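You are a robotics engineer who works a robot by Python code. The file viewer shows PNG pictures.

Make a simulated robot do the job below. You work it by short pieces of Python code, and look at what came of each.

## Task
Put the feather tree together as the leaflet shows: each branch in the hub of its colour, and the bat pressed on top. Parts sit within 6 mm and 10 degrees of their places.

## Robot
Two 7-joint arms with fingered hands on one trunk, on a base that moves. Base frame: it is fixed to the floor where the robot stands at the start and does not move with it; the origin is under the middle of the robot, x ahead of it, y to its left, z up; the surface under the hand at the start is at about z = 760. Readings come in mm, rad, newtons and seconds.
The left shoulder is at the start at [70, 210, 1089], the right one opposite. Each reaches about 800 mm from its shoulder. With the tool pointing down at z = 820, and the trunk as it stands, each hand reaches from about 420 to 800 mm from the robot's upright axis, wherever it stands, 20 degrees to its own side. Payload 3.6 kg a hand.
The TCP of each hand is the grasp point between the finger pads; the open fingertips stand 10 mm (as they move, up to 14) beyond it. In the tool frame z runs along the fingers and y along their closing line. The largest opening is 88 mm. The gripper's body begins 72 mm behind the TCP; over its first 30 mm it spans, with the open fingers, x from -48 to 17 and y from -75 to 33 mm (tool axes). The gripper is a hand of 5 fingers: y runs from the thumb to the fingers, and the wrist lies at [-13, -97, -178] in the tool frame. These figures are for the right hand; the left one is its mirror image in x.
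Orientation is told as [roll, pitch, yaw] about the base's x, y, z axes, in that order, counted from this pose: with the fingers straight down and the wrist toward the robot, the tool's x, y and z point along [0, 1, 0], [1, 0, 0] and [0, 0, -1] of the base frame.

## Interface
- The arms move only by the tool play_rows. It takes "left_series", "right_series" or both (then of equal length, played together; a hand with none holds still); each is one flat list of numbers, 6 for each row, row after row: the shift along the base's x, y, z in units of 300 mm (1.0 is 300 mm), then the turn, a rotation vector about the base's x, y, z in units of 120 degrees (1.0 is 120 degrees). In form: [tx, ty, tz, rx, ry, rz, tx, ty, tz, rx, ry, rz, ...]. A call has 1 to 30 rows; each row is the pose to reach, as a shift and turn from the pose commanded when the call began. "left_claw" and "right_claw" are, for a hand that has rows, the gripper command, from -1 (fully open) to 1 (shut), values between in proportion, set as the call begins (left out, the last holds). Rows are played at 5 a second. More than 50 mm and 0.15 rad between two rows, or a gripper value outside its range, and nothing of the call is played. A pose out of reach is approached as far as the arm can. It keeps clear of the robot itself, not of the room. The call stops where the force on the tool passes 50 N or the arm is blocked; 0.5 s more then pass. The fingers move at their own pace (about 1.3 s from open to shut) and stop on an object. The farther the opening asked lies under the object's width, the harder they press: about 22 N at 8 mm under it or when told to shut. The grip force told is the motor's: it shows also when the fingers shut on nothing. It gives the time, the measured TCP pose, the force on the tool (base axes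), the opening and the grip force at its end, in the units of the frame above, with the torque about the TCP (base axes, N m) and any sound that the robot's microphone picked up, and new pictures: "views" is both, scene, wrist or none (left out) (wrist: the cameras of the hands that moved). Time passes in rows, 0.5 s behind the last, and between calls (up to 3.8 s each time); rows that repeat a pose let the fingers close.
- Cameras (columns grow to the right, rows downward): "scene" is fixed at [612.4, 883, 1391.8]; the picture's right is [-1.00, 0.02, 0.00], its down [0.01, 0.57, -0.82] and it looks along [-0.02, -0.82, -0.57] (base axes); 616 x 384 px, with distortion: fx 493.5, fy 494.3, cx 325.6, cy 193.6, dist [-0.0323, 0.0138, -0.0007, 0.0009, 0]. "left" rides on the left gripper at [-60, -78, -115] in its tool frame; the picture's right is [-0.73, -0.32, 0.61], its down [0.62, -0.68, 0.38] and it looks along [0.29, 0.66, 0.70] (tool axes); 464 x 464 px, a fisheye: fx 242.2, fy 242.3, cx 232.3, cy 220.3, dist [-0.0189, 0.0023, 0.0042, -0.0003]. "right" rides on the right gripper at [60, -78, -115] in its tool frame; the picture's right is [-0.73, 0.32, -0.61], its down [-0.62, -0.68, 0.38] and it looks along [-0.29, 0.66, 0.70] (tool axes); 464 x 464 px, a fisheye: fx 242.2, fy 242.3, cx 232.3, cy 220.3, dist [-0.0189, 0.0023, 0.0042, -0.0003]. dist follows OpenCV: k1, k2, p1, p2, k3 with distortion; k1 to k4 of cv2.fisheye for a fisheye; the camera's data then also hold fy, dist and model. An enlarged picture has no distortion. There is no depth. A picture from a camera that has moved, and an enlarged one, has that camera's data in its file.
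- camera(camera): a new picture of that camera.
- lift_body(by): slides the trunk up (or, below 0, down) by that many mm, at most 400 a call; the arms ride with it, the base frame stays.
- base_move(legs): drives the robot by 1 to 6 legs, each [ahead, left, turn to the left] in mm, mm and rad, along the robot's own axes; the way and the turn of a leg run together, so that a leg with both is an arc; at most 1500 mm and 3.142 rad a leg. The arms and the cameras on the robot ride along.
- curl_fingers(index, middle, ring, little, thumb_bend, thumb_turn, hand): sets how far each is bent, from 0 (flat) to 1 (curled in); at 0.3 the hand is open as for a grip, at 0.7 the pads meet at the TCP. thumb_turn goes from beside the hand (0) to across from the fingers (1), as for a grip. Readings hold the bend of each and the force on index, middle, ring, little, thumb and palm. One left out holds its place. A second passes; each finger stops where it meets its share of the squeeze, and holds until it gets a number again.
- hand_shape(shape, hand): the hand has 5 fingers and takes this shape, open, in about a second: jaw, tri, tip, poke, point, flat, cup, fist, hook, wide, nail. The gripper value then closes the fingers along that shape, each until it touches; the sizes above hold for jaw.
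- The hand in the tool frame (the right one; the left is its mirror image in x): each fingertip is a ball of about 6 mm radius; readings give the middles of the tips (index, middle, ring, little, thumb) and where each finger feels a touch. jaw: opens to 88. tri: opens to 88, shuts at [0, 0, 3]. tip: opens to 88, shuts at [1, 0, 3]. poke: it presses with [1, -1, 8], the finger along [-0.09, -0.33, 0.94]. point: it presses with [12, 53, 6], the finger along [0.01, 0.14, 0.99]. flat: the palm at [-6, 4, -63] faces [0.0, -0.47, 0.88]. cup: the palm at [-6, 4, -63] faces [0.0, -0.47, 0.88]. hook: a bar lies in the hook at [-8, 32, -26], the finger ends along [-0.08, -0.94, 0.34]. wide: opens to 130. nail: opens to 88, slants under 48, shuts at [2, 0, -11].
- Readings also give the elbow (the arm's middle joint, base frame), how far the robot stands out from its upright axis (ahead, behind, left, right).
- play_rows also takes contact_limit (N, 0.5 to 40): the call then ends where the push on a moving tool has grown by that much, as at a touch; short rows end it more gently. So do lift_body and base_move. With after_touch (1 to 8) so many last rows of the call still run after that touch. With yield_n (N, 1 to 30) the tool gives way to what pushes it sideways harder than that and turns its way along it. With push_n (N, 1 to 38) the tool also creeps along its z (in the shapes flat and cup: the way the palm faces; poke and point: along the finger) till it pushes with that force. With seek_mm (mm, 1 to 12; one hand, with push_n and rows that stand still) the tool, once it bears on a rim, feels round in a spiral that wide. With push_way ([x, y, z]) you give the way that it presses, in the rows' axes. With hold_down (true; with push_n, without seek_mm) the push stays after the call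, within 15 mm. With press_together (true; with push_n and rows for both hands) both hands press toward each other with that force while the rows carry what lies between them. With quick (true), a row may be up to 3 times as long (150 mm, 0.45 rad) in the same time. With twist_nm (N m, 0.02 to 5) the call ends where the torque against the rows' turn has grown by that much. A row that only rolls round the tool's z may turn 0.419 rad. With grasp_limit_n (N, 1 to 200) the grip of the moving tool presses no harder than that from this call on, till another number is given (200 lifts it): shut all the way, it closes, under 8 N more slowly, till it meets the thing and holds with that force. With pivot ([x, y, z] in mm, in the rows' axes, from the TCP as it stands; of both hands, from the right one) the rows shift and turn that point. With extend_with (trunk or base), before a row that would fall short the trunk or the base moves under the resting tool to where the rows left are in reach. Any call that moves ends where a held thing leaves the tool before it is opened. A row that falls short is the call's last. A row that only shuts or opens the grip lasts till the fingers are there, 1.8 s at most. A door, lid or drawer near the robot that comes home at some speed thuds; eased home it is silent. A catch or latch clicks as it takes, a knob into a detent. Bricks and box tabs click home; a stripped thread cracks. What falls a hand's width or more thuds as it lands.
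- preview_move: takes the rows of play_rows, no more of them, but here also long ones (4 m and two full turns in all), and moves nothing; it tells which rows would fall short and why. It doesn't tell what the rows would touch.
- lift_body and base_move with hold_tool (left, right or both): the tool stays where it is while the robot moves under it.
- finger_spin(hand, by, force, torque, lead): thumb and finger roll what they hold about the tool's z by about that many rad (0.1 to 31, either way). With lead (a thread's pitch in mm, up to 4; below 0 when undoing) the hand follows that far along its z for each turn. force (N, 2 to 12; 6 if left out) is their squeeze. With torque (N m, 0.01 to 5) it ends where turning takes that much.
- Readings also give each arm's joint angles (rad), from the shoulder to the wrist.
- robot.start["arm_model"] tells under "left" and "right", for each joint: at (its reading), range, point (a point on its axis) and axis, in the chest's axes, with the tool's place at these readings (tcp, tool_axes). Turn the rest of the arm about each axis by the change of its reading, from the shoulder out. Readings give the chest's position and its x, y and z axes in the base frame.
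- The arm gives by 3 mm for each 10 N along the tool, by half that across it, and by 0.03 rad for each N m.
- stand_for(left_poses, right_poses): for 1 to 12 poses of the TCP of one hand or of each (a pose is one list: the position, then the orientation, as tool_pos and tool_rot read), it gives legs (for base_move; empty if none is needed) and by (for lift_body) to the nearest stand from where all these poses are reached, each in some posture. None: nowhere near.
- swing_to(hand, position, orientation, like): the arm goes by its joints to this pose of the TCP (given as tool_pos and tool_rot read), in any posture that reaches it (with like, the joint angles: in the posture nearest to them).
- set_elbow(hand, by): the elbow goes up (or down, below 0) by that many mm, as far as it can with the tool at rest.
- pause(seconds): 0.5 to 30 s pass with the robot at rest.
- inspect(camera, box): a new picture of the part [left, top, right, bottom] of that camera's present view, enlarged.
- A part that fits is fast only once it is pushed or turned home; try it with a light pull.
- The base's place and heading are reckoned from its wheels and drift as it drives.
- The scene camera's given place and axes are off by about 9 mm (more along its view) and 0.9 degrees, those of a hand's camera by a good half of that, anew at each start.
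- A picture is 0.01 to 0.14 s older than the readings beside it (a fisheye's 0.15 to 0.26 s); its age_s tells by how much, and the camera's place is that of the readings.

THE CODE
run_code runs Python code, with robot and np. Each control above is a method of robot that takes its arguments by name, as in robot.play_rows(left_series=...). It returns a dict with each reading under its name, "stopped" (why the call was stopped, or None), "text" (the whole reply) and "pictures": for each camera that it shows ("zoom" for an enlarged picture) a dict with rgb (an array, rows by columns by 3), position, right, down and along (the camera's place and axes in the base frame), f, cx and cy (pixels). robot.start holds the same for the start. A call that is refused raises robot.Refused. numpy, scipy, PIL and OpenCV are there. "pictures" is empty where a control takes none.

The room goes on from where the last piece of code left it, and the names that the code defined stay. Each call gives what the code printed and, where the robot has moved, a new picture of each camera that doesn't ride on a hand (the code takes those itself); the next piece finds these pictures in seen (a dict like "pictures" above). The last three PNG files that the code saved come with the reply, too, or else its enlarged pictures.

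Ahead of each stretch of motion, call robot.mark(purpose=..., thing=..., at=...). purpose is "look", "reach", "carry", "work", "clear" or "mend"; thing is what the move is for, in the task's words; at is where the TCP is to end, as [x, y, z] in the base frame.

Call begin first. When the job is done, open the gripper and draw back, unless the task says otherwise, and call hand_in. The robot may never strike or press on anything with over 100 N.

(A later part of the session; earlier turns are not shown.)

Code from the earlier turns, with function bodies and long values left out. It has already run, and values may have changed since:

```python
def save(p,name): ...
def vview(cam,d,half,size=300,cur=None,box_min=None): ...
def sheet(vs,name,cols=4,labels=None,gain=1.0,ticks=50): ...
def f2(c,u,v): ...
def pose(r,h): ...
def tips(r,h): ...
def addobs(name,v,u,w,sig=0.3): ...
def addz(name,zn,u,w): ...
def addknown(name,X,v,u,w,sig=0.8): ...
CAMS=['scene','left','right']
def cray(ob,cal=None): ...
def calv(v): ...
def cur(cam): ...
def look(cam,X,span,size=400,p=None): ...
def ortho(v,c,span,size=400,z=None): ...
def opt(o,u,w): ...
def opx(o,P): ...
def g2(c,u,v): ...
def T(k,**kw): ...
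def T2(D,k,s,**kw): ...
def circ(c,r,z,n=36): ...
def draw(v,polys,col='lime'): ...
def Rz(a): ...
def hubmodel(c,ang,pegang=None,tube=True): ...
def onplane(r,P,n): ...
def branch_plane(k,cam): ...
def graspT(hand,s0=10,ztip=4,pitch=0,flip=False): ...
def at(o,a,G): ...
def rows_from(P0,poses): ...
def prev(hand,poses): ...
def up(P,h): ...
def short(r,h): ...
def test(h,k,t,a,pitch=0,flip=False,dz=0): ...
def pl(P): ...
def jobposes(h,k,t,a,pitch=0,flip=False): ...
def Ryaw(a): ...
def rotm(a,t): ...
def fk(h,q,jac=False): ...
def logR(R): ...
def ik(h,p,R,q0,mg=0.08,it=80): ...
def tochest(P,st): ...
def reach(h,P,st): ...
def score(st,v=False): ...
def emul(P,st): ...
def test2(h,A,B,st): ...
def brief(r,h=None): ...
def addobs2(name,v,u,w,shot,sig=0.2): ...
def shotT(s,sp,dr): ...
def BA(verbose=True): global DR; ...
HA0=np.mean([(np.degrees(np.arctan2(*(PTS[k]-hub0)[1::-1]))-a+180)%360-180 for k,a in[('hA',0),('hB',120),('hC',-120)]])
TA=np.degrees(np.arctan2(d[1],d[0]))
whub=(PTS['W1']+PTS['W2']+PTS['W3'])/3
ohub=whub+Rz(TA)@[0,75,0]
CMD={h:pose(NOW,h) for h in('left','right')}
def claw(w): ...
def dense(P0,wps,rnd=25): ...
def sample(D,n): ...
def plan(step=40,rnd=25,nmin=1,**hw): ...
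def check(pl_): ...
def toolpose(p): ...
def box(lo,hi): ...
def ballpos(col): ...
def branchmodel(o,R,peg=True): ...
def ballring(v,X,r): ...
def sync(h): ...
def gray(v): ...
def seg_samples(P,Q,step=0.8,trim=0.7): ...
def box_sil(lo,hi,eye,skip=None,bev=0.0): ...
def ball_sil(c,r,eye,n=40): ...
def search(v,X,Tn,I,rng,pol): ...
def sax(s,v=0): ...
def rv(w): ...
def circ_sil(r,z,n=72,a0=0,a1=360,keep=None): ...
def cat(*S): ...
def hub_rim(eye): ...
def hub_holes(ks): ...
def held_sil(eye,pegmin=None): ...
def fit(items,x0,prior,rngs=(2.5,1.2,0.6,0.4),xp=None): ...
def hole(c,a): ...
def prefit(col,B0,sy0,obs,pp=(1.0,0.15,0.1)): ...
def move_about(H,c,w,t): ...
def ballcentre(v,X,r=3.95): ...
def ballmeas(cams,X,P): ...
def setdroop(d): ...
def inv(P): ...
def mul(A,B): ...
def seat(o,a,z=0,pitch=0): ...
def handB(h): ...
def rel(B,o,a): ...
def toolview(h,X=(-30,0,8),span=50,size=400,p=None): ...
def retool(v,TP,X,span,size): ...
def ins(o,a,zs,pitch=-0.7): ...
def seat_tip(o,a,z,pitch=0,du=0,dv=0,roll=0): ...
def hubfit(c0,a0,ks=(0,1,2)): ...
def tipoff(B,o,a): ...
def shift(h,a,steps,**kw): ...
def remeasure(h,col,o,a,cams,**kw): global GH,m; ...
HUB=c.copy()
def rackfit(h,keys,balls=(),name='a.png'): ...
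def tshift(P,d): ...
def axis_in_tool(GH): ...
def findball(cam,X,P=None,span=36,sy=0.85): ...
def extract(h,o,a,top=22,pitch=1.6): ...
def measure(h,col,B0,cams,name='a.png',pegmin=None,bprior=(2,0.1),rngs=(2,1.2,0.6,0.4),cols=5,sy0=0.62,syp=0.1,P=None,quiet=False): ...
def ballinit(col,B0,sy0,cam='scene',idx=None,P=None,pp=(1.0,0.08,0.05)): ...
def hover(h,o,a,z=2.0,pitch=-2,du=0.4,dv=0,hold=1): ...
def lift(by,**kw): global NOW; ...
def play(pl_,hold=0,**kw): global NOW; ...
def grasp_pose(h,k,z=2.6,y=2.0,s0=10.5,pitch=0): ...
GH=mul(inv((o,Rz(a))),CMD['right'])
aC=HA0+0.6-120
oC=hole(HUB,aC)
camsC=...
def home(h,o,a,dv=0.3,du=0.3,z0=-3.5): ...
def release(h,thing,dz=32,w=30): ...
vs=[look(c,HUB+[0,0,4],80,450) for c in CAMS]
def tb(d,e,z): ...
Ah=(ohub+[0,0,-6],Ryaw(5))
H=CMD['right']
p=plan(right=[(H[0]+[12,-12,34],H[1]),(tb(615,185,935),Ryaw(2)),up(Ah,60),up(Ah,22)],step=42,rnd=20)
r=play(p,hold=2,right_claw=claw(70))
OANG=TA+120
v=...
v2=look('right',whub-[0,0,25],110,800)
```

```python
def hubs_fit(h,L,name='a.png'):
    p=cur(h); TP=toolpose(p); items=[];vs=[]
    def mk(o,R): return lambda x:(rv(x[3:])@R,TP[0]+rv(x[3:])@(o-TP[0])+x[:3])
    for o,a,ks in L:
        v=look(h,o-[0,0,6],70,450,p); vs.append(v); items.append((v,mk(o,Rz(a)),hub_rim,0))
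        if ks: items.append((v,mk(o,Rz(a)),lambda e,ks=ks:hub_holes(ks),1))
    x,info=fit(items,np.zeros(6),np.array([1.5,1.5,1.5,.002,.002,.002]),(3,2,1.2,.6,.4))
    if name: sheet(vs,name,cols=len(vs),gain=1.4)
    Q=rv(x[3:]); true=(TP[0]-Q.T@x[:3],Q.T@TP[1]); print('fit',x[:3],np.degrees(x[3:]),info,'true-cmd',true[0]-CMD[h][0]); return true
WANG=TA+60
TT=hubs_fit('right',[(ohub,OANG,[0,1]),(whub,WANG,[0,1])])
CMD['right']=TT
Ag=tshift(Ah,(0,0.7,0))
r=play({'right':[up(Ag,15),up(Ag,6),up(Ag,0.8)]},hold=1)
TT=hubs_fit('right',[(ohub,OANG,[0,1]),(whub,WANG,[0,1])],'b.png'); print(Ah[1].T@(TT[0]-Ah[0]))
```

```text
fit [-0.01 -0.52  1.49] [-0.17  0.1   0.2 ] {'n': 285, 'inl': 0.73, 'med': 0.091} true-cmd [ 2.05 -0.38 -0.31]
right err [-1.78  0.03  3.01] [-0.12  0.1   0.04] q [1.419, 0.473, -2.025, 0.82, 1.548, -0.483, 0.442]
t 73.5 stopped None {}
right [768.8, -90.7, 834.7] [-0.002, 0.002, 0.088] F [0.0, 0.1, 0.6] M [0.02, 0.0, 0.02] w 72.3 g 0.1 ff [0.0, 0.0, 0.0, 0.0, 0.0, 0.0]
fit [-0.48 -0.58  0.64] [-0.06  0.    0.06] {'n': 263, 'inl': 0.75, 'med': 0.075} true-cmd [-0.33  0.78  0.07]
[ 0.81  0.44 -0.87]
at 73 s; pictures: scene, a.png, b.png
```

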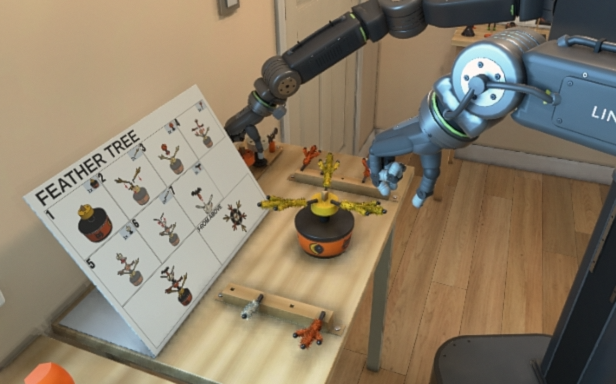

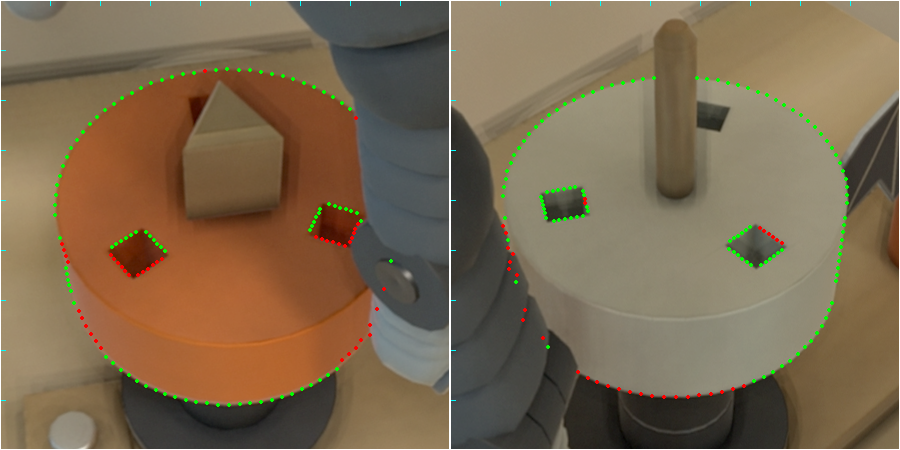

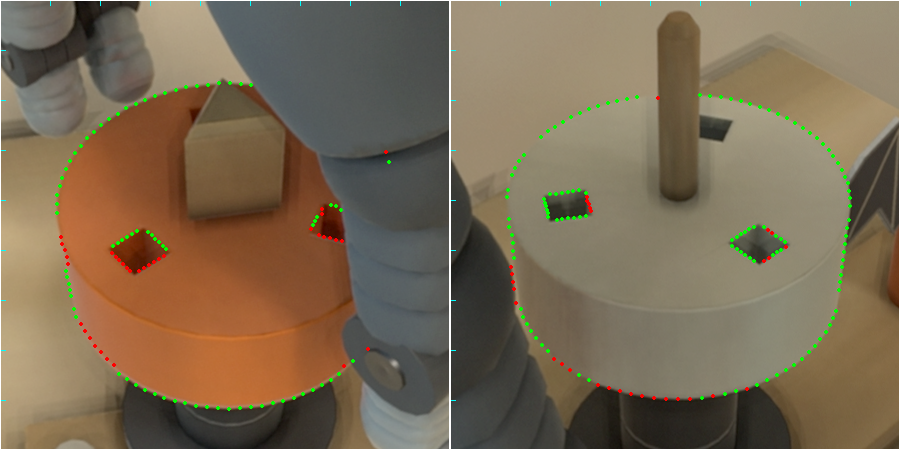

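```python
CMD['right']=TT
r=play({'right':[Ag]},hold=3,right_claw=1,grasp_limit_n=16); print(r['right_fingertips'],r['right_touch'],r.get('right_mean force'))
if r['right_grasp_force']>8 and 44<r['right_grip_width']<56:
    robot.mark(purpose='carry',thing='orange hub',at=[float(x) for x in HUB+[0,0,64]])
    H=CMD['right']; r=play({'right':[up(H,z) for z in(2,6,12,19,26)]},contact_limit=8)
X=ohub+[0,0,r['right_tool_pos'][2]-834]
sheet([look(c,X-[0,0,35],130,700) for c in ['right','scene']],'a.png',cols=2,gain=1.5)
```

```text
right err [-1.18 -0.27  3.31] [-0.12  0.1   0.04] q [1.417, 0.473, -2.021, 0.815, 1.552, -0.483, 0.435]
t 74.8 stopped None {}
right [769.4, -91.0, 834.2] [-0.002, 0.002, 0.088] F [1.0, 0.7, -0.3] M [0.01, -0.02, 0.01] w 49.8 g 6.5 ff [1.1, 0.5, 0.1, 0.0, 0.8, 0.0]
[[7.7, 25.4, 4.2], [-7.1, 27.0, 3.4], [-20.9, -5.5, -46.5], [-30.7, -6.3, -51.9], [0.5, -35.0, 3.4]] [[5.7, 21.5, 4.0], [-6.8, 21.4, 4.0], None, None, [-1.1, -29.6, 2.9]] [-0.04, 0.08, -0.15]
at 75 s; pictures: scene, a.png
```

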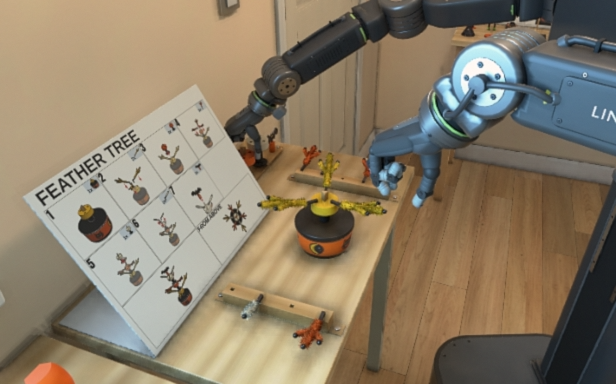

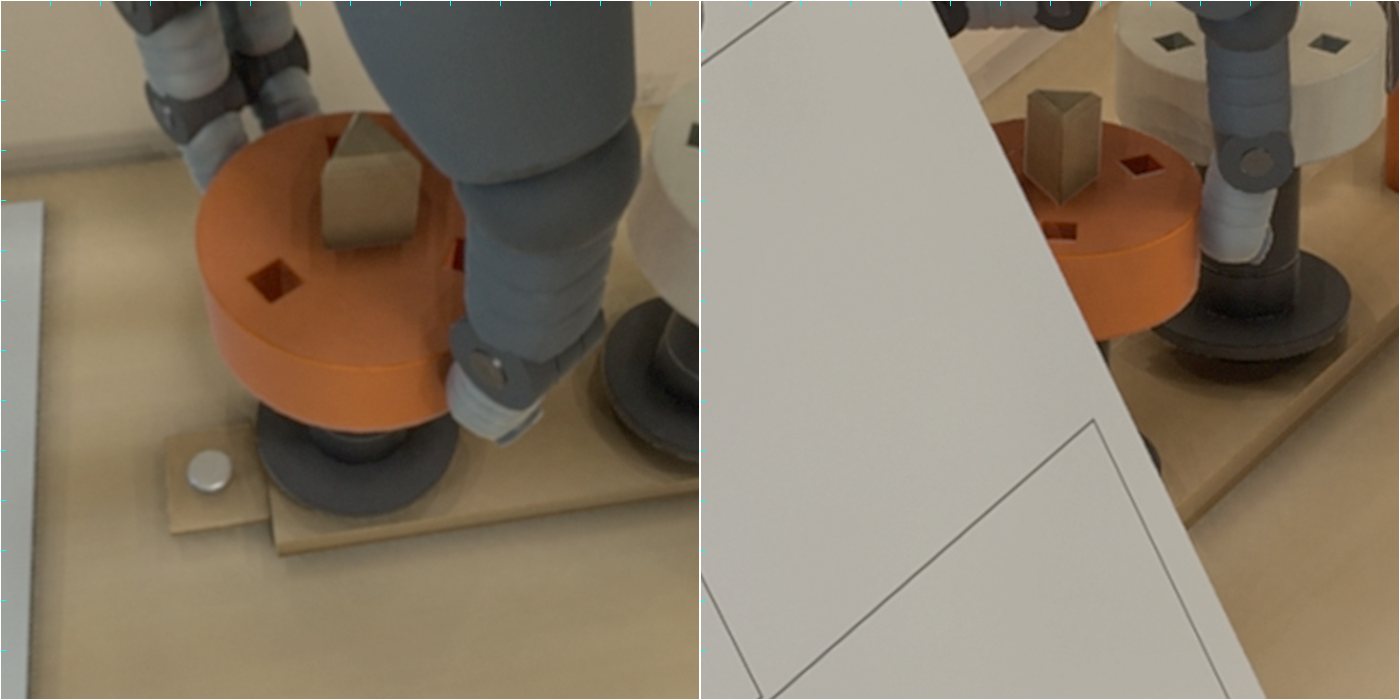

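```python
H=CMD['right']
r=play({'right':[tshift(H,(0,2,0)),tshift(H,(0,3.5,0))]},hold=2); print(r['right_fingertips'],r['right_touch'],r.get('right_mean force'))
FR,FT,FB,TR_=20.5,-60.0,-63.5,10.5
def cyl_sil(eye,r,z1,z0,top=True,bot=True,side=True,n=30):
    D=np.hypot(*eye[:2]); a=np.degrees(np.arctan2(eye[1],eye[0])); ph=np.degrees(np.arccos(min(r/D,1))); S=[]
    if top: S.append(circ_sil(r-.1,z1-.1,n,a+ph+3,a+360-ph-3))
    if bot: S.append(circ_sil(r-.1,z0+.1,n,a-ph+3,a+ph-3))
    if side:
        for sg in(1,-1):
            P=Rz(a+sg*ph)@[r-.05,0,z1]; x,t=seg_samples(P,P+[0,0,z0-z1],1.2,0.8); S.append((x,t,x*[.5,.5,1]))
    return cat(*S)
def unocc(eye,S,cyls):
    X,Tn,I=S; keep=np.ones(len(X),bool); t=np.linspace(0.002,0.6,150)[None,:,None]; Q=X[:,None]+t*(eye-X)[:,None]
    for r,z1,z0 in cyls: keep&=~((np.hypot(Q[...,0],Q[...,1])<r+0.6)&(Q[...,2]<z1+.6)&(Q[...,2]>z0-.6)).any(1)
    return X[keep],Tn[keep],I[keep]
def flange_sil(eye): return unocc(eye,cyl_sil(eye,FR,FT,FB,n=40),[(26,0,-18),(TR_,-18,FT)])
def tube_sil(eye): return unocc(eye,cyl_sil(eye,TR_,-18,FT-0,top=False,bot=False),[(26,0,-18)])
def hubwire(B,peg=True):
    c=np.zeros(3); P=hubmodel(c,0,0 if peg else None,tube=False)+[circ(c,FR,FT),circ(c,FR,FB),circ(c,TR_,-70)]
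    return [B[0]+q@B[1].T for q in P]
def measure_hub(h,B0,cams,name='a.png',bprior=(3,0.08),rngs=(4,3,2,1.2,.6,.4),P=None,size=450):
    names=list(cams); P=P or {c:cur(c) for c in names}; items=[];vs=[];lb=[]
    piv={c:(toolpose(P[c])[0] if c!='scene' else np.array(B0[0])) for c in names}
    def ctf(x,c):
        i=7+6*names.index(c); Q=rv(x[i+3:i+6]); return Q,piv[c]-Q@piv[c]+x[i:i+3]
    def btf(x): Q=rv(x[3:6]); g=B0[0]+B0[1]@[0,0,-30]; return Q@B0[1],g+Q@(B0[0]-g)+x[:3]
    def comp(a,b): return a[0]@b[0],a[0]@b[1]+a[1]
    for c,s in cams.items():
        def add(X,span,tf,sils,label):
            try: v=look(c,X,span,size,P[c])
            except Exception as e: print(c,label,e); return
            vs.append(v); lb.append(c+' '+label)
            for sil,pol in sils: items.append((v,tf,sil,pol))
        tfb=lambda x,c=c:comp(ctf(x,c),btf(x))
        if s.get('disc',True): add(B0[0]-[0,0,6],70,tfb,[(hub_rim,0)]+([(lambda e,ks=s['holes']:hub_holes(ks),1)] if s.get('holes') else []),'disc')
        if s.get('flange',True): add(B0[0]+B0[1]@[0,0,-55],66,tfb,[(flange_sil,0),(tube_sil,0)],'flange')
        for o,a,ks in s.get('hubs',[]):
            tf=lambda x,c=c,o=o,a=a:comp(ctf(x,c),(Rz(a+np.degrees(x[6])),o))
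            add(o-[0,0,6],70,tf,[(hub_rim,0)]+([(lambda e,ks=ks:hub_holes(ks),1)] if ks else []),'hub')
    prior=np.array([bprior[0]]*3+[bprior[1]]*3+[0.005]+sum([[1.5]*3+[.002]*3 if c!='scene' else [0.5,0.5,0.3]+[.0002]*3 for c in names],[]))
    x,info=fit(items,np.zeros(len(prior)),prior,rngs)
    Rb,tb_=btf(x); out=dict(B=(tb_,Rb),info=info,x=x,P=P)
    for c in names:
        Q,t=ctf(x,c); i=7+6*names.index(c); out['ctf',c]=(Q,t); print(c,'cam err',x[i:i+3],np.degrees(x[i+3:i+6]))
        if c!='scene': TP=toolpose(P[c]); out[c]=(Q.T@(TP[0]-t),Q.T@TP[1])
    if name: sheet(vs,name,cols=min(4,len(vs)),labels=lb,gain=1.5)
    print(info,'change',x[:3],np.degrees(x[3:6])); return out
def relh(B,c,a,L=70): print('  hub: top',B[0]-c,'bottom',B[0]+B[1]@[0,0,-L]-(c-[0,0,L]),'rot',np.degrees(logR(B[1]@Rz(a).T)))
m=measure_hub('right',(ohub,Rz(OANG)),dict(right=dict(holes=[0],hubs=[(whub,WANG,[0,1])]),scene=dict(holes=[1],flange=False,hubs=[(whub,WANG,[0,1])]))); relh(m['B'],ohub,OANG)
```

```text
right err [-1.27 -0.58  2.11] [-0.03  0.34  0.04] q [1.401, 0.452, -1.997, 0.77, 1.585, -0.499, 0.382]
t 76.0 stopped None {}
right [772.8, -91.0, 833.0] [0.0, 0.006, 0.088] F [-2.5, -1.1, 0.0] M [-0.05, 0.15, 0.03] w 43.6 g 15.8 ff [6.8, 7.7, 0.0, 0.0, 16.6, 0.0]
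[[6.7, 23.7, 4.0], [-6.1, 24.9, 2.9], [-20.8, -5.7, -52.9], [-30.4, -7.4, -58.6], [-0.1, -33.3, 3.0]] [[5.6, 21.6, 4.7], [-6.7, 21.2, 2.9], None, None, [-0.5, -30.2, 3.0]] [-1.98, -0.17, -0.17]
right cam err [-0.7   0.    2.33] [-0.13 -0.    0.06]
scene cam err [-0.09 -0.13  0.3 ] [-0.  0. -0.]
{'n': 504, 'inl': 0.75, 'med': 0.106} change [ 0.35  0.05 -0.36] [ 0.64 -0.79  0.77]
  hub: top [-0.06 -0.29 -0.37] bottom [ 0.9   0.5  -0.36] rot [ 0.64 -0.79  0.77]
at 76 s; pictures: scene, a.png
```

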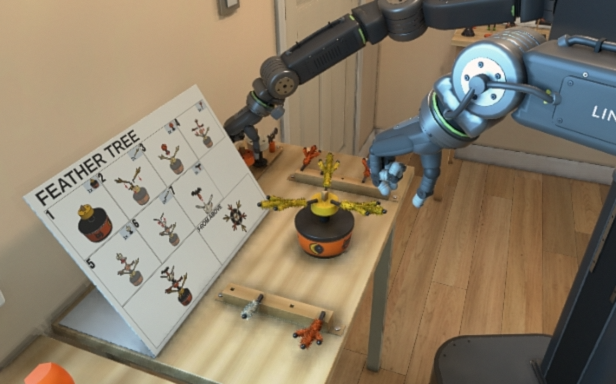

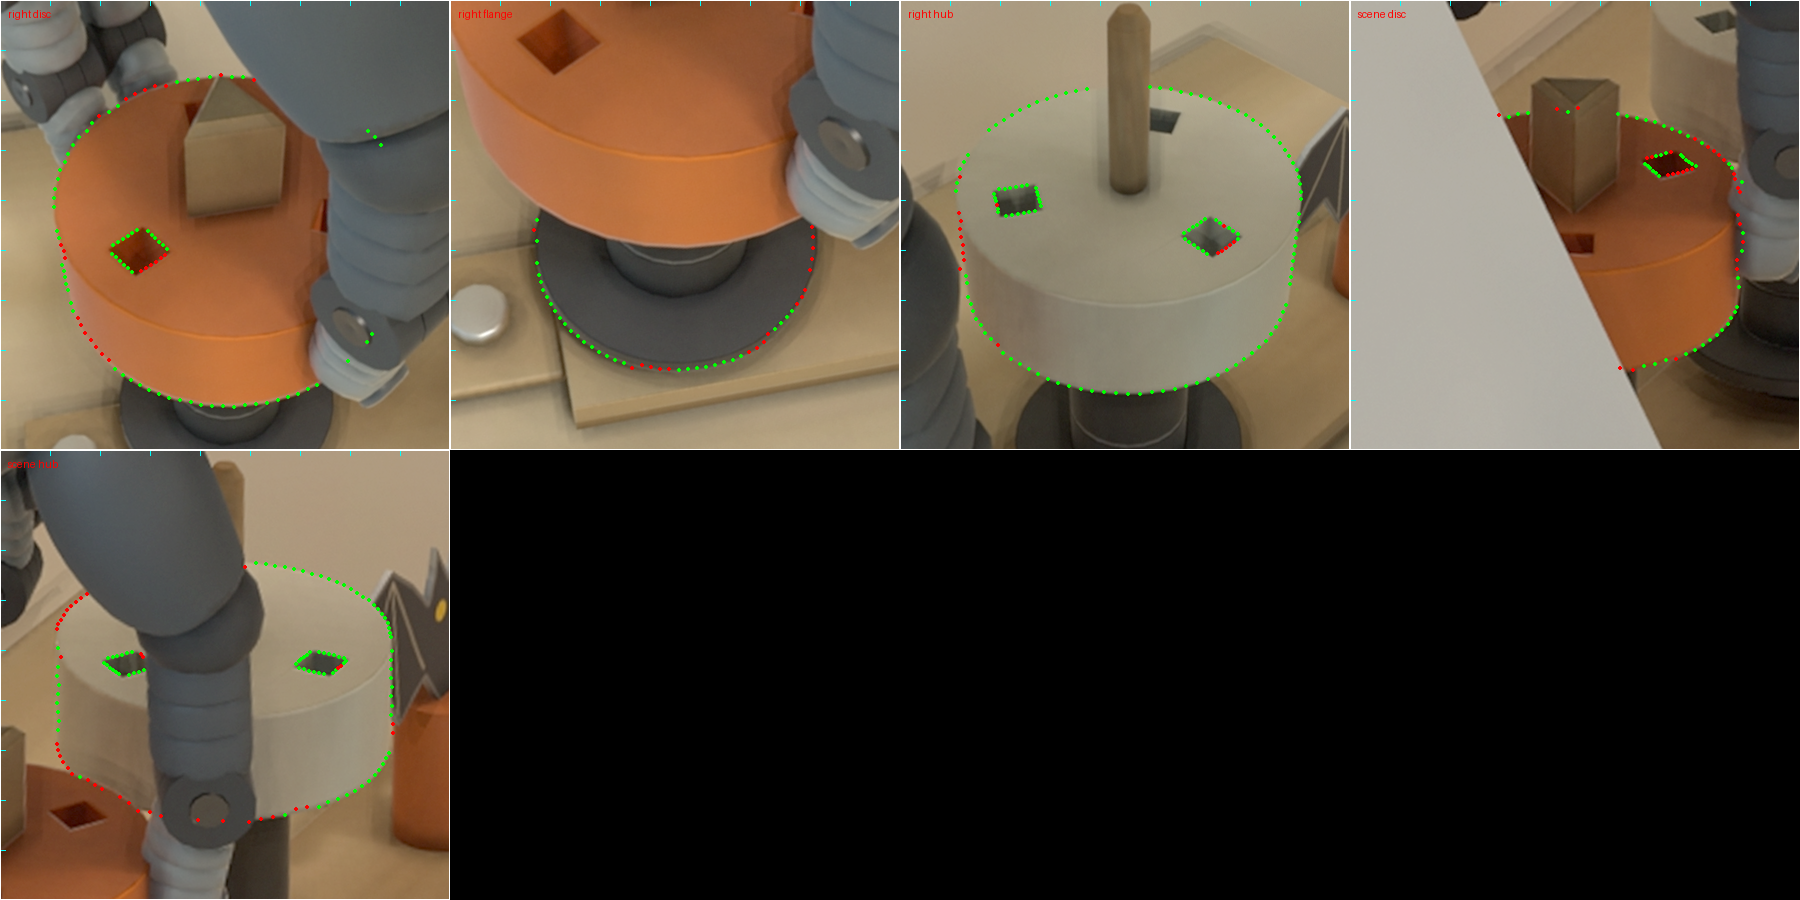

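```python
CMD['right']=m['right']; GH=mul(inv(m['B']),m['right']); print(GH[0])
robot.mark(purpose='carry',thing='orange hub',at=[float(x) for x in HUB+[0,0,64]])
H=(CMD['right'][0]+[-0.8,0,0],CMD['right'][1]); r=play({'right':[up(H,z) for z in(0.5,4,10,18,26)]},contact_limit=8); print(r['right_fingertips'],r['right_touch'])
X=handB('right')[0]
sheet([draw(look(c,X-[0,0,40],130,700),hubwire(handB('right'))) for c in ['right','scene']],'a.png',cols=2,gain=1.5)
```

```text
[-0.09 -3.44 -6.19]
right err [ 0.69 -0.77  2.52] [ 0.02 -0.14 -0.07] q [1.466, 0.499, -2.007, 0.867, 1.534, -0.531, 0.45]
t 78.0 stopped None {}
right [773.2, -91.3, 858.9] [-0.002, 0.002, 0.086] F [-0.4, -0.1, -0.9] M [0.03, -0.01, 0.0] w 43.6 g 16.2 ff [7.7, 8.5, 0.2, 0.0, 15.7, 0.1]
[[6.7, 23.7, 4.0], [-6.1, 24.9, 2.9], [-21.3, -4.0, -54.7], [-31.1, -5.7, -59.1], [-0.1, -33.3, 3.0]] [[5.8, 20.5, 4.4], [-6.4, 21.5, 3.3], None, None, [0.1, -29.7, 3.0]]
at 78 s; pictures: scene, a.png
```

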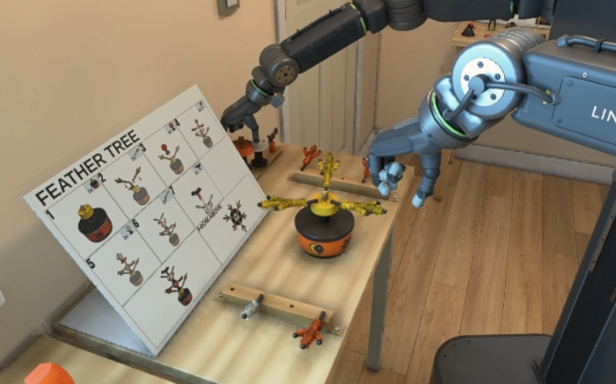

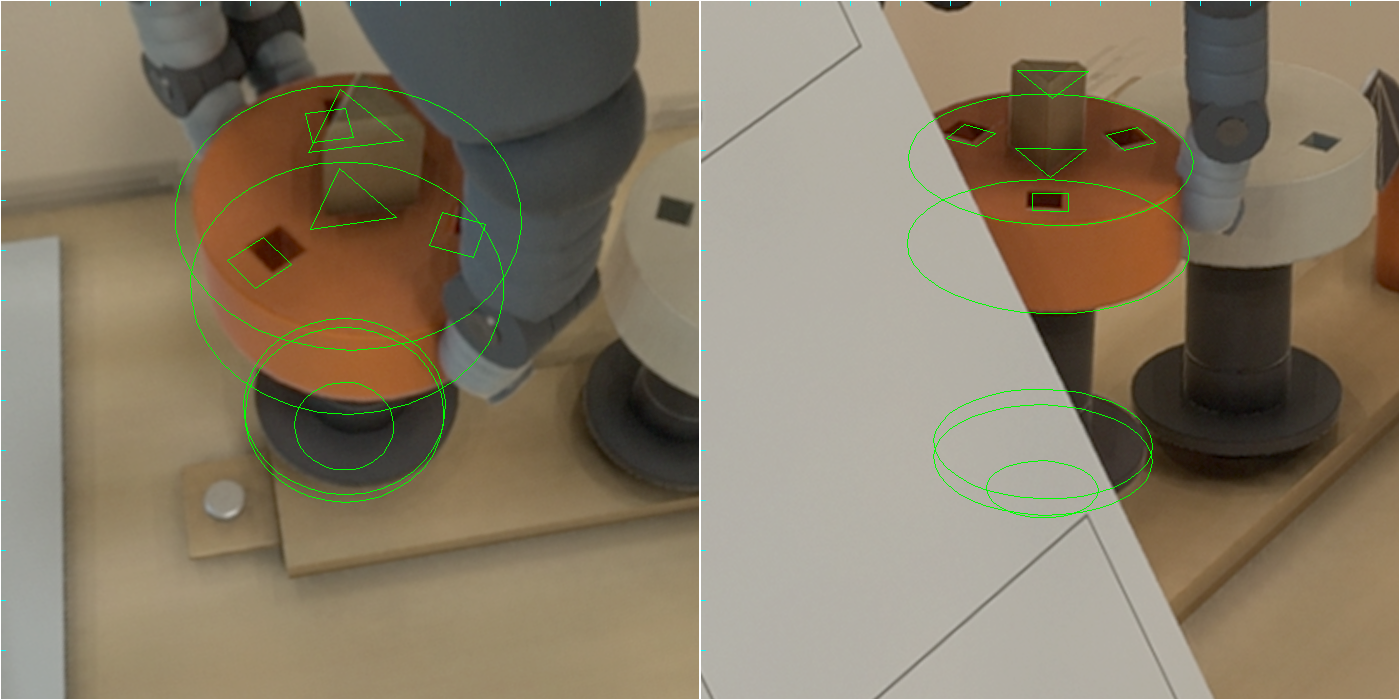

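```python
TANG=HA0+0.6
def hubseat(c,a,z,d=(0,0)): return (np.array(c)+[d[0],d[1],70+z],Rz(a))
Ht=mul(hubseat(HUB,TANG+60,24),GH); H=CMD['right']
p=plan(right=[(tb(735,195,905),H[1]),(tb(620,205,980),Ryaw(0)),up(Ht,26),Ht],step=42); check(p); check({'right':[up(Ht,26),Ht,up(Ht,-28)]})
r=play(p,hold=3)
B0=handB('right')
sheet([draw(look(c,B0[0]-[0,0,50],140,600),hubwire(B0)) for c in CAMS],'a.png',cols=3,gain=1.5)
```

```text
{'right': 13} ['every row is in reach']
{'right': 3} ['every row is in reach']
right err [-0.55 -1.23  1.32] [-0.24 -0.07 -0.12] q [1.871, 0.298, -2.101, 1.838, 1.077, -1.21, 1.883]
t 82.2 stopped None {}
right [590.5, 130.7, 953.5] [-0.016, 0.017, -0.185] F [-1.3, 0.0, -0.4] M [-0.01, -0.04, 0.01] w 44.1 g 16.1 ff [7.3, 7.6, 0.1, 0.1, 15.1, 0.0]
at 82 s; pictures: scene, a.png
```

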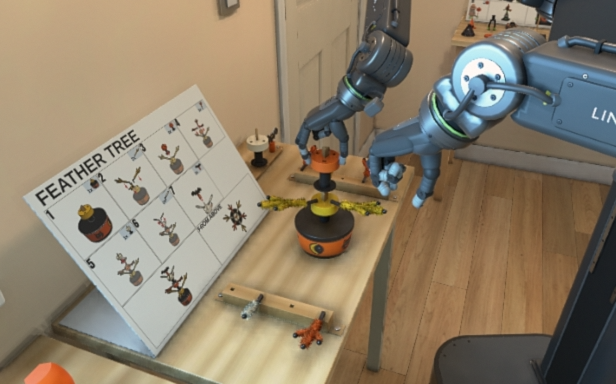

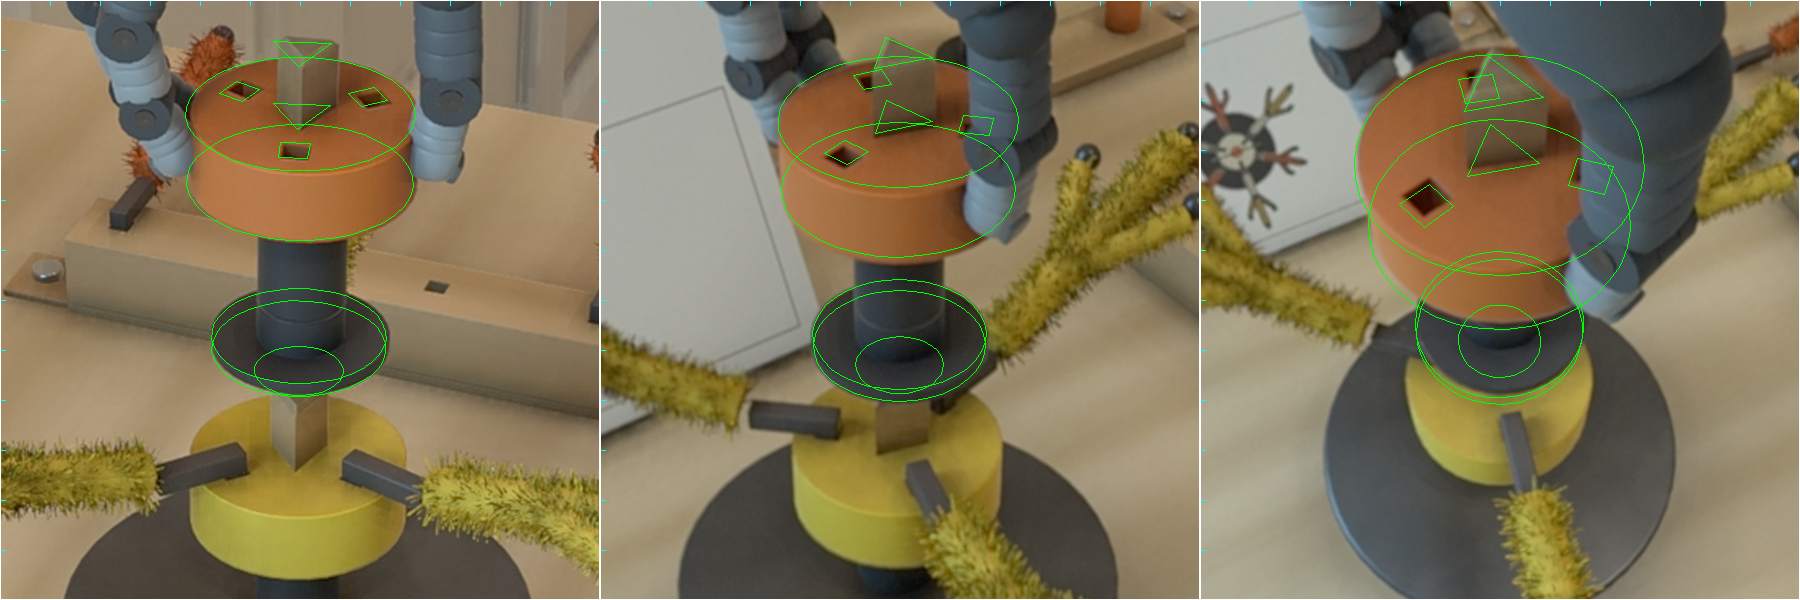

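```python
def measure_hub(h,B0,cams,name='a.png',bprior=(3,0.08),rngs=(3,2,1.2,.6,.4),P=None,size=400,dim=1e-3):
    names=list(cams); P=P or {c:cur(c) for c in names}; items=[];vs=[];lb=[]; N=11
    piv={c:(toolpose(P[c])[0] if c!='scene' else np.array(B0[0])) for c in names}
    def ctf(x,c):
        i=N+6*names.index(c); Q=rv(x[i+3:i+6]); return Q,piv[c]-Q@piv[c]+x[i:i+3]
    def btf(x): Q=rv(x[3:6]); g=B0[0]+B0[1]@[0,0,-30]; return Q@B0[1],g+Q@(B0[0]-g)+x[:3]
    def comp(a,b): return a[0]@b[0],a[0]@b[1]+a[1]
    for c,s in cams.items():
        def add(X,span,sils,label):
            try: v=look(c,X,span,size,P[c])
            except Exception as e: print(c,label,e); return
            vs.append(v); lb.append(c+' '+label)
            for tf,sil,pol in sils: items.append((v,tf,sil,pol))
        tfb=lambda x,c=c:comp(ctf(x,c),btf(x))
        def tff(x,c=c):
            k=1+x[7]/FR; kz=1+x[9]/(FT-FB); return comp(tfb(x,c),(np.diag([k,k,kz]),np.array([0,0,FT-kz*FT+x[8]])))
        def tft(x,c=c): k=1+x[10]/TR_; return comp(tfb(x,c),(np.diag([k,k,1]),np.zeros(3)))
        if s.get('disc',True): add(B0[0]-[0,0,6],70,[(tfb,hub_rim,0)]+([(tfb,lambda e,ks=s['holes']:hub_holes(ks),1)] if s.get('holes') else []),'disc')
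        if s.get('flange',True): add(B0[0]+B0[1]@[0,0,-52],66,[(tff,flange_sil,0),(tft,tube_sil,0)],'flange')
        for o,a,ks in s.get('hubs',[]):
            tf=lambda x,c=c,o=o,a=a:comp(ctf(x,c),(Rz(a+np.degrees(x[6])),o))
            add(o-[0,0,6],70,[(tf,hub_rim,0)]+([(tf,lambda e,ks=ks:hub_holes(ks),1)] if ks else []),'hub')
    prior=np.array([bprior[0]]*3+[bprior[1]]*3+[0.005]+[dim]*4+sum([[1.5]*3+[.002]*3 if c!='scene' else [0.5,0.5,0.3]+[.0002]*3 for c in names],[]))
    x,info=fit(items,np.zeros(len(prior)),prior,rngs)
    Rb,tb_=btf(x); out=dict(B=(tb_,Rb),info=info,x=x,P=P)
    for c in names:
        Q,t=ctf(x,c); i=N+6*names.index(c); out['ctf',c]=(Q,t); print(c,'cam err',x[i:i+3],np.degrees(x[i+3:i+6]))
        if c!='scene': TP=toolpose(P[c]); out[c]=(Q.T@(TP[0]-t),Q.T@TP[1])
    if name: sheet(vs,name,cols=3,labels=lb,gain=1.5)
    print(info,'change',x[:3],np.degrees(x[3:6]),'dims',x[7:11]); return out
hy=[(HUB,TANG,[])]
camsH=dict(right=dict(holes=[0],hubs=hy),left=dict(holes=[0],hubs=hy),scene=dict(holes=[0,1,2],hubs=hy))
m=measure_hub('right',B0,camsH,dim=1.0); relh(m['B'],HUB+[0,0,70],TANG+60)
```

```text
right cam err [ 1.   -0.97  1.92] [-0.01 -0.1  -0.  ]
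left cam err [-0.51  1.85  0.76] [-0.02 -0.08  0.  ]
scene cam err [0.   0.5  0.44] [-0.  0. -0.]
{'n': 950, 'inl': 0.79, 'med': 0.084} change [-0.67 -0.37 -0.41] [-0.9  -0.74 -2.6 ] dims [ 0.33  0.36 -0.08 -0.02]
  hub: top [-1.05  0.11 23.58] bottom [-0.17 -1.02 23.59] rot [-0.9  -0.74 -2.6 ]
at 82 s; pictures: a.png
```

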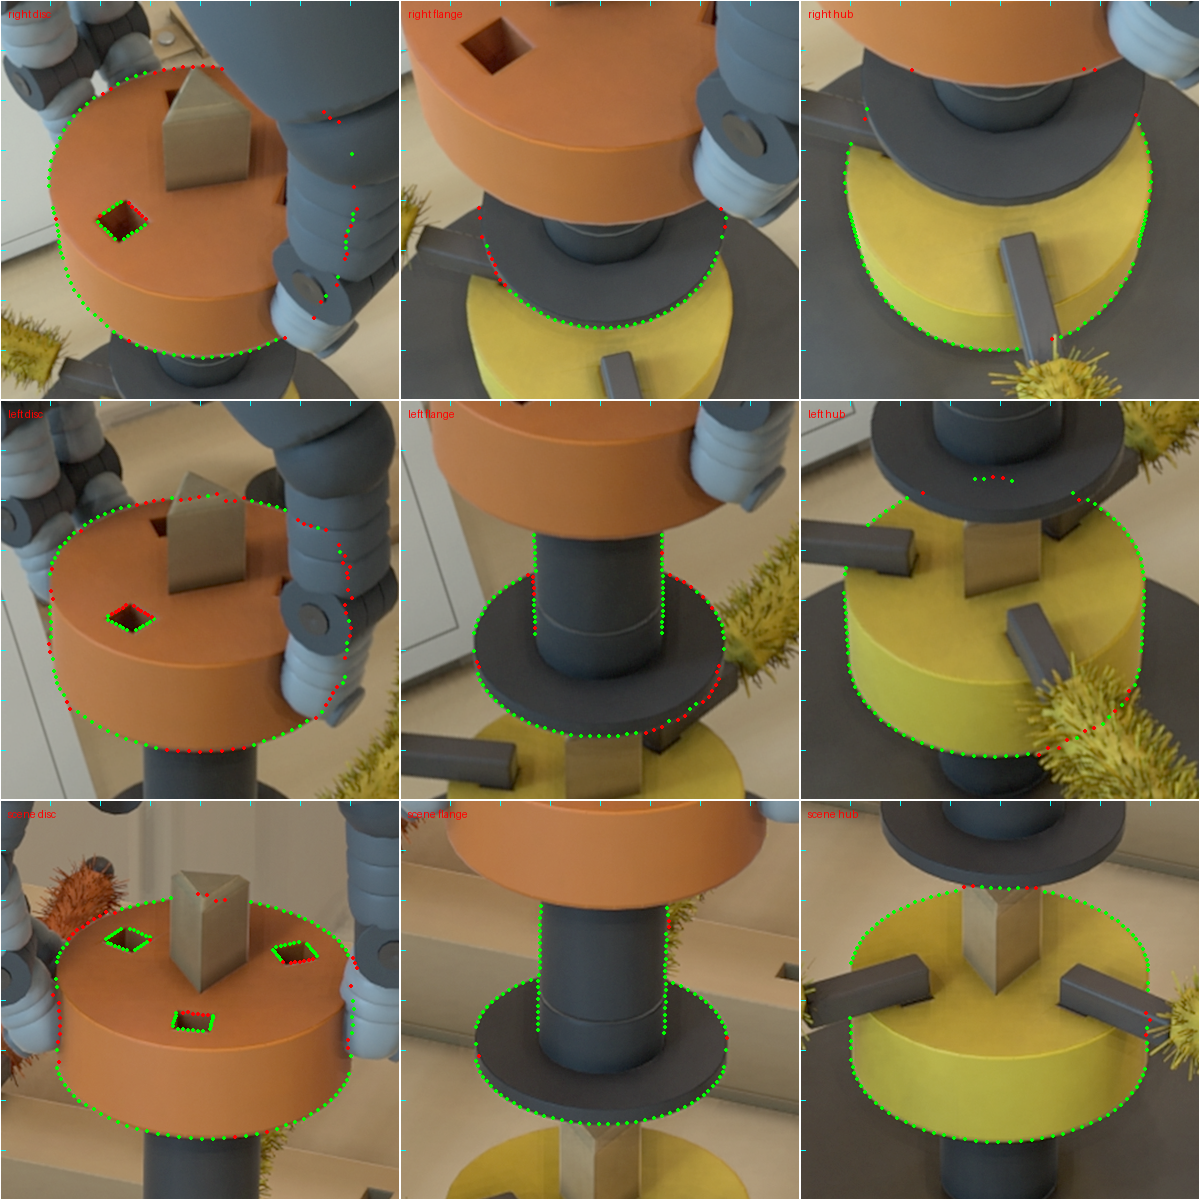

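```python
FR+=0.33; FT+=0.36; FB+=0.44
TANG=HA0+0.25
GH=mul(inv(m['B']),m['right']); CMD['right']=m['right']
r=play({'right':[mul(hubseat(HUB,TANG+60,z),GH) for z in(22,20,17,13)]},contact_limit=4)
m=measure_hub('right',handB('right'),camsH); relh(m['B'],HUB+[0,0,70],TANG+60)
```

```text
right err [-0.19  0.1   2.89] [ 0.22 -0.19 -0.27] q [1.859, 0.309, -2.121, 1.833, 1.058, -1.154, 1.864]
t 83.5 stopped None {}
right [590.9, 131.8, 943.6] [0.0, 0.03, -0.147] F [-0.4, 0.3, -0.6] M [0.03, 0.01, -0.01] w 41.4 g 16.5 ff [6.9, 8.7, 0.0, 0.0, 16.0, 0.1]
right cam err [ 0.54 -0.96  0.74] [-0.08  0.03 -0.02]
left cam err [-0.4   1.58  2.73] [0.22 0.07 0.  ]
scene cam err [-0.37  0.33 -0.11] [-0. -0.  0.]
{'n': 935, 'inl': 0.7, 'med': 0.104} change [ 0.7  -1.03  1.69] [0.54 0.02 0.53] dims [-0. -0. -0. -0.]
  hub: top [ 0.72 -1.32 14.69] bottom [ 0.68 -0.66 14.7 ] rot [0.54 0.02 0.53]
at 83 s; pictures: scene, a.png
```

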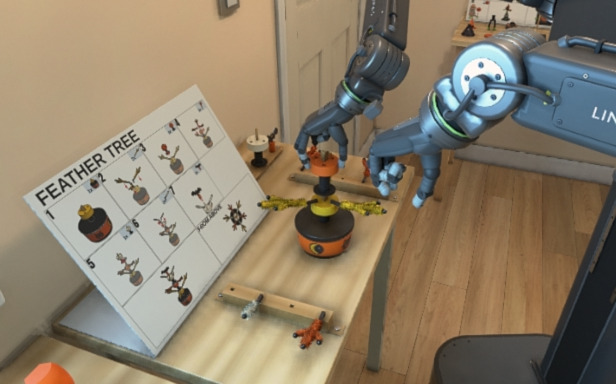

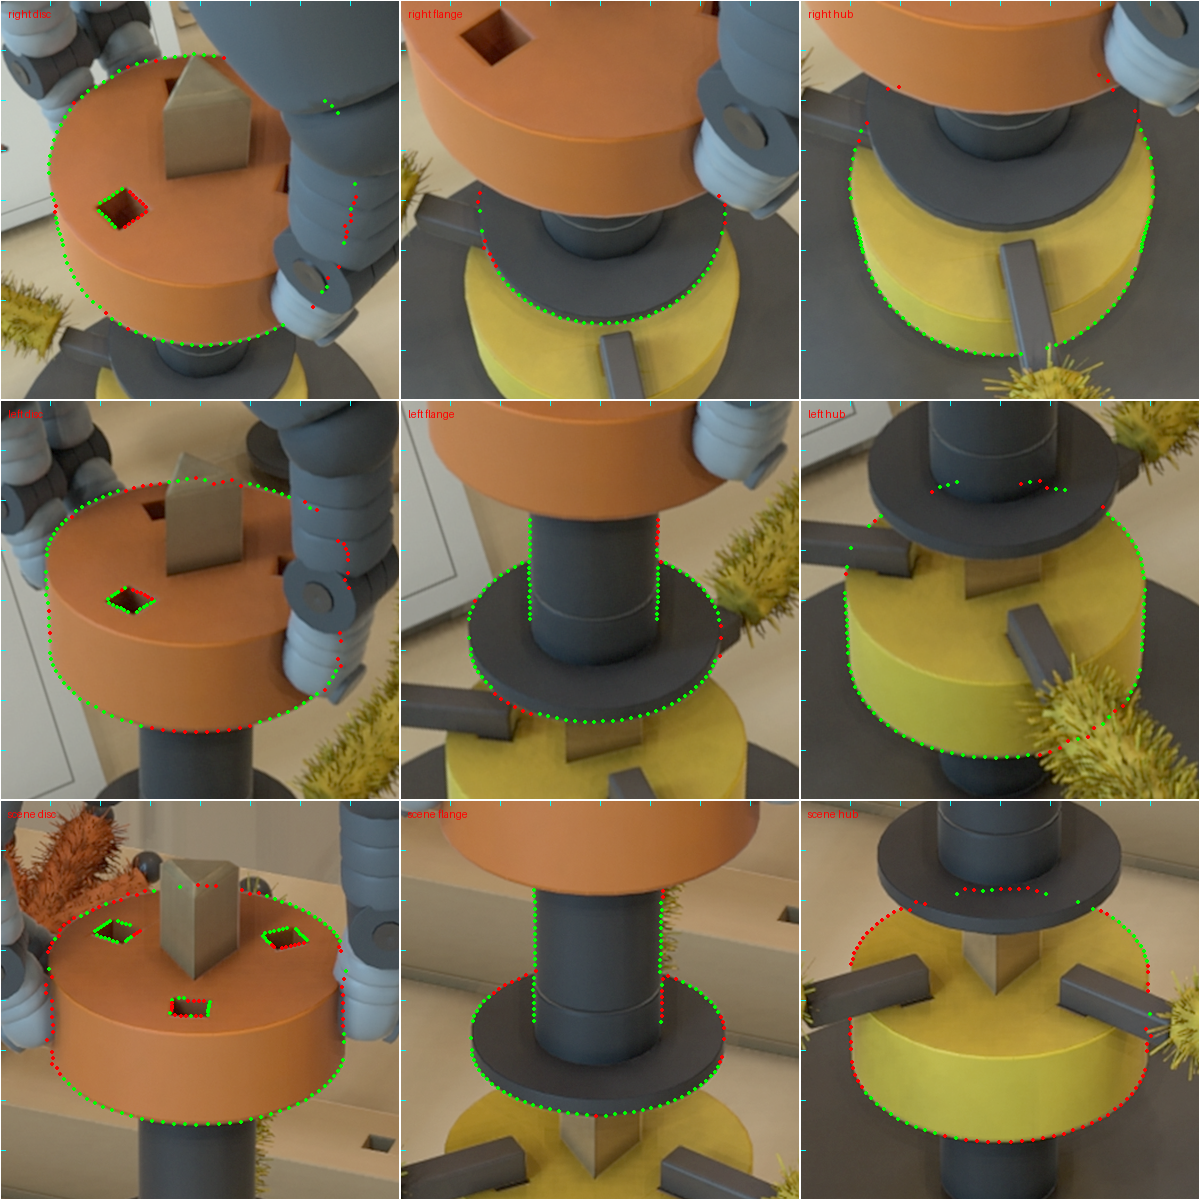

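```python
GH=mul(inv(m['B']),m['right']); CMD['right']=m['right']
r=play({'right':[mul(hubseat(HUB,TANG+60,z,(0.2,-0.2)),GH) for z in(12,8,4,1,-1.5)]},contact_limit=4); print(r['right_fingertips'])
m=measure_hub('right',hubseat(HUB,TANG+60,0.5),camsH); relh(m['B'],HUB+[0,0,70],TANG+60)
```

```text
right err [-0.04  0.52  2.74] [ 0.09  0.15 -0.14] q [1.826, 0.288, -2.129, 1.81, 1.031, -1.159, 1.885]
t 84.9 stopped None {}
right [591.0, 132.4, 929.2] [-0.009, 0.03, -0.158] F [0.0, -0.5, 1.9] M [0.04, 0.01, 0.01] w 41.5 g 15.7 ff [6.7, 9.2, 0.1, 0.1, 16.0, 0.1]
[[6.7, 23.7, 4.0], [-8.6, 24.5, 2.7], [-21.5, -2.4, -55.4], [-31.1, -5.7, -59.1], [-0.4, -33.1, 2.6]]
right cam err [ 0.34 -0.74  1.85] [-0.09 -0.15  0.01]
left cam err [-0.33  1.49  0.95] [ 0.02 -0.01  0.  ]
scene cam err [0.04 0.25 0.17] [ 0.  0. -0.]
{'n': 911, 'inl': 0.72, 'med': 0.09} change [ 0.31  0.17 -0.25] [-0.44  0.16  0.83] dims [-0.  0. -0.  0.]
  hub: top [0.39 0.4  0.25] bottom [ 0.2  -0.14  0.26] rot [-0.44  0.16  0.83]
at 85 s; pictures: scene, a.png
```

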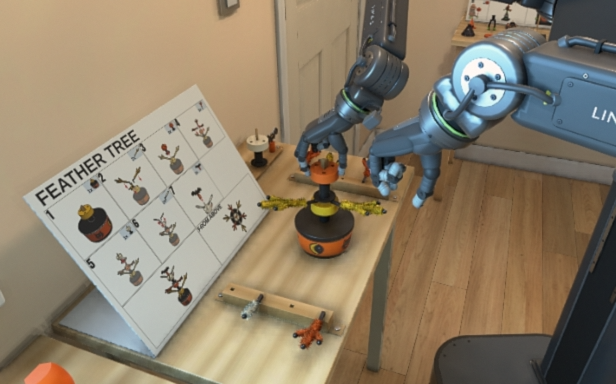

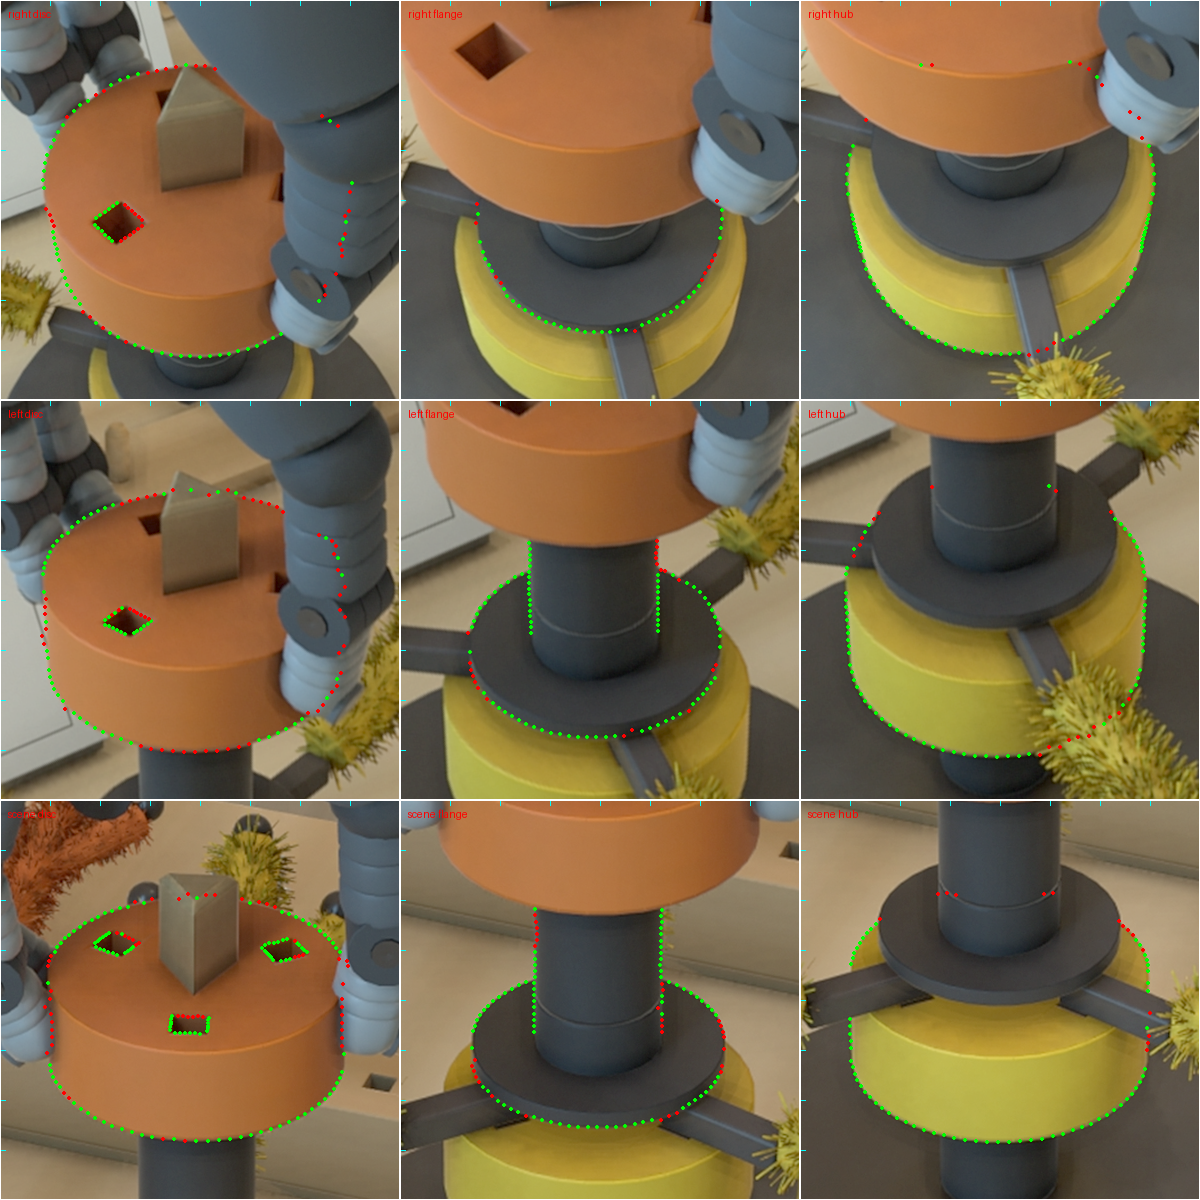

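```python
CMD['right']=m['right']; H=CMD['right']
robot.mark(purpose='work',thing='orange hub',at=[float(x) for x in H[0]])
r=play({'right':[up(H,-1.5),up(H,-3)]},contact_limit=7)
m=measure_hub('right',hubseat(HUB,TANG+60,0),camsH,name=None); relh(m['B'],HUB+[0,0,70],TANG+60)
CMD['right']=m['right']
r=release('right','orange hub',dz=42,w=70)
m=measure_hub('right',hubseat(HUB,TANG+60,0),dict(right=dict(holes=[0,1],hubs=hy),left=dict(holes=[0,1,2],hubs=hy),scene=dict(holes=[0,1,2],hubs=hy))); relh(m['B'],HUB+[0,0,70],TANG+60)
```

```text
right err [-0.44 -0.3   4.03] [ 0.08 -0.16 -0.21] q [1.822, 0.288, -2.129, 1.806, 1.03, -1.157, 1.885]
t 85.6 stopped None {}
right [591.1, 132.4, 928.7] [-0.009, 0.028, -0.158] F [-0.4, 0.0, 6.9] M [0.01, 0.01, -0.01] w 41.5 g 15.7 ff [6.7, 9.3, 0.0, 0.0, 16.3, 0.0]
right cam err [ 0.05 -1.64  0.14] [-0.05 -0.11  0.  ]
left cam err [-0.73  0.57  0.59] [-0.07  0.02 -0.01]
scene cam err [0.04 0.19 0.13] [ 0.  0. -0.]
{'n': 913, 'inl': 0.73, 'med': 0.092} change [ 0.28 -0.04  0.14] [-0.2   0.01  0.96] dims [-0.  0. -0.  0.]
  hub: top [0.28 0.07 0.14] bottom [ 0.27 -0.18  0.14] rot [-0.2   0.01  0.96]
right err [-0.1   0.28 -2.83] [ 0.07  0.05 -0.18] q [1.885, 0.316, -2.077, 1.836, 1.107, -1.197, 1.827]
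t 88.8 stopped None {}
right [591.3, 132.8, 966.4] [-0.009, 0.03, -0.158] F [0.2, 0.0, 0.2] M [0.01, 0.0, 0.01] w 70.1 g 0.0 ff [0.1, 0.1, 0.1, 0.1, 0.1, 0.0]
right cam err [ 0.81 -0.33  3.26] [-0.09  0.06  0.01]
left cam err [-0.03 -0.82 -0.42] [ 0.04 -0.01 -0.04]
scene cam err [0.02 0.23 0.16] [-0. -0.  0.]
{'n': 980, 'inl': 0.8, 'med': 0.088} change [ 0.2  -0.09  0.15] [-0.13  0.04  1.29] dims [ 0.  0. -0. -0.]
  hub: top [ 0.22 -0.02  0.15] bottom [ 0.17 -0.18  0.15] rot [-0.13  0.04  1.29]
at 89 s; pictures: scene, a.png
```

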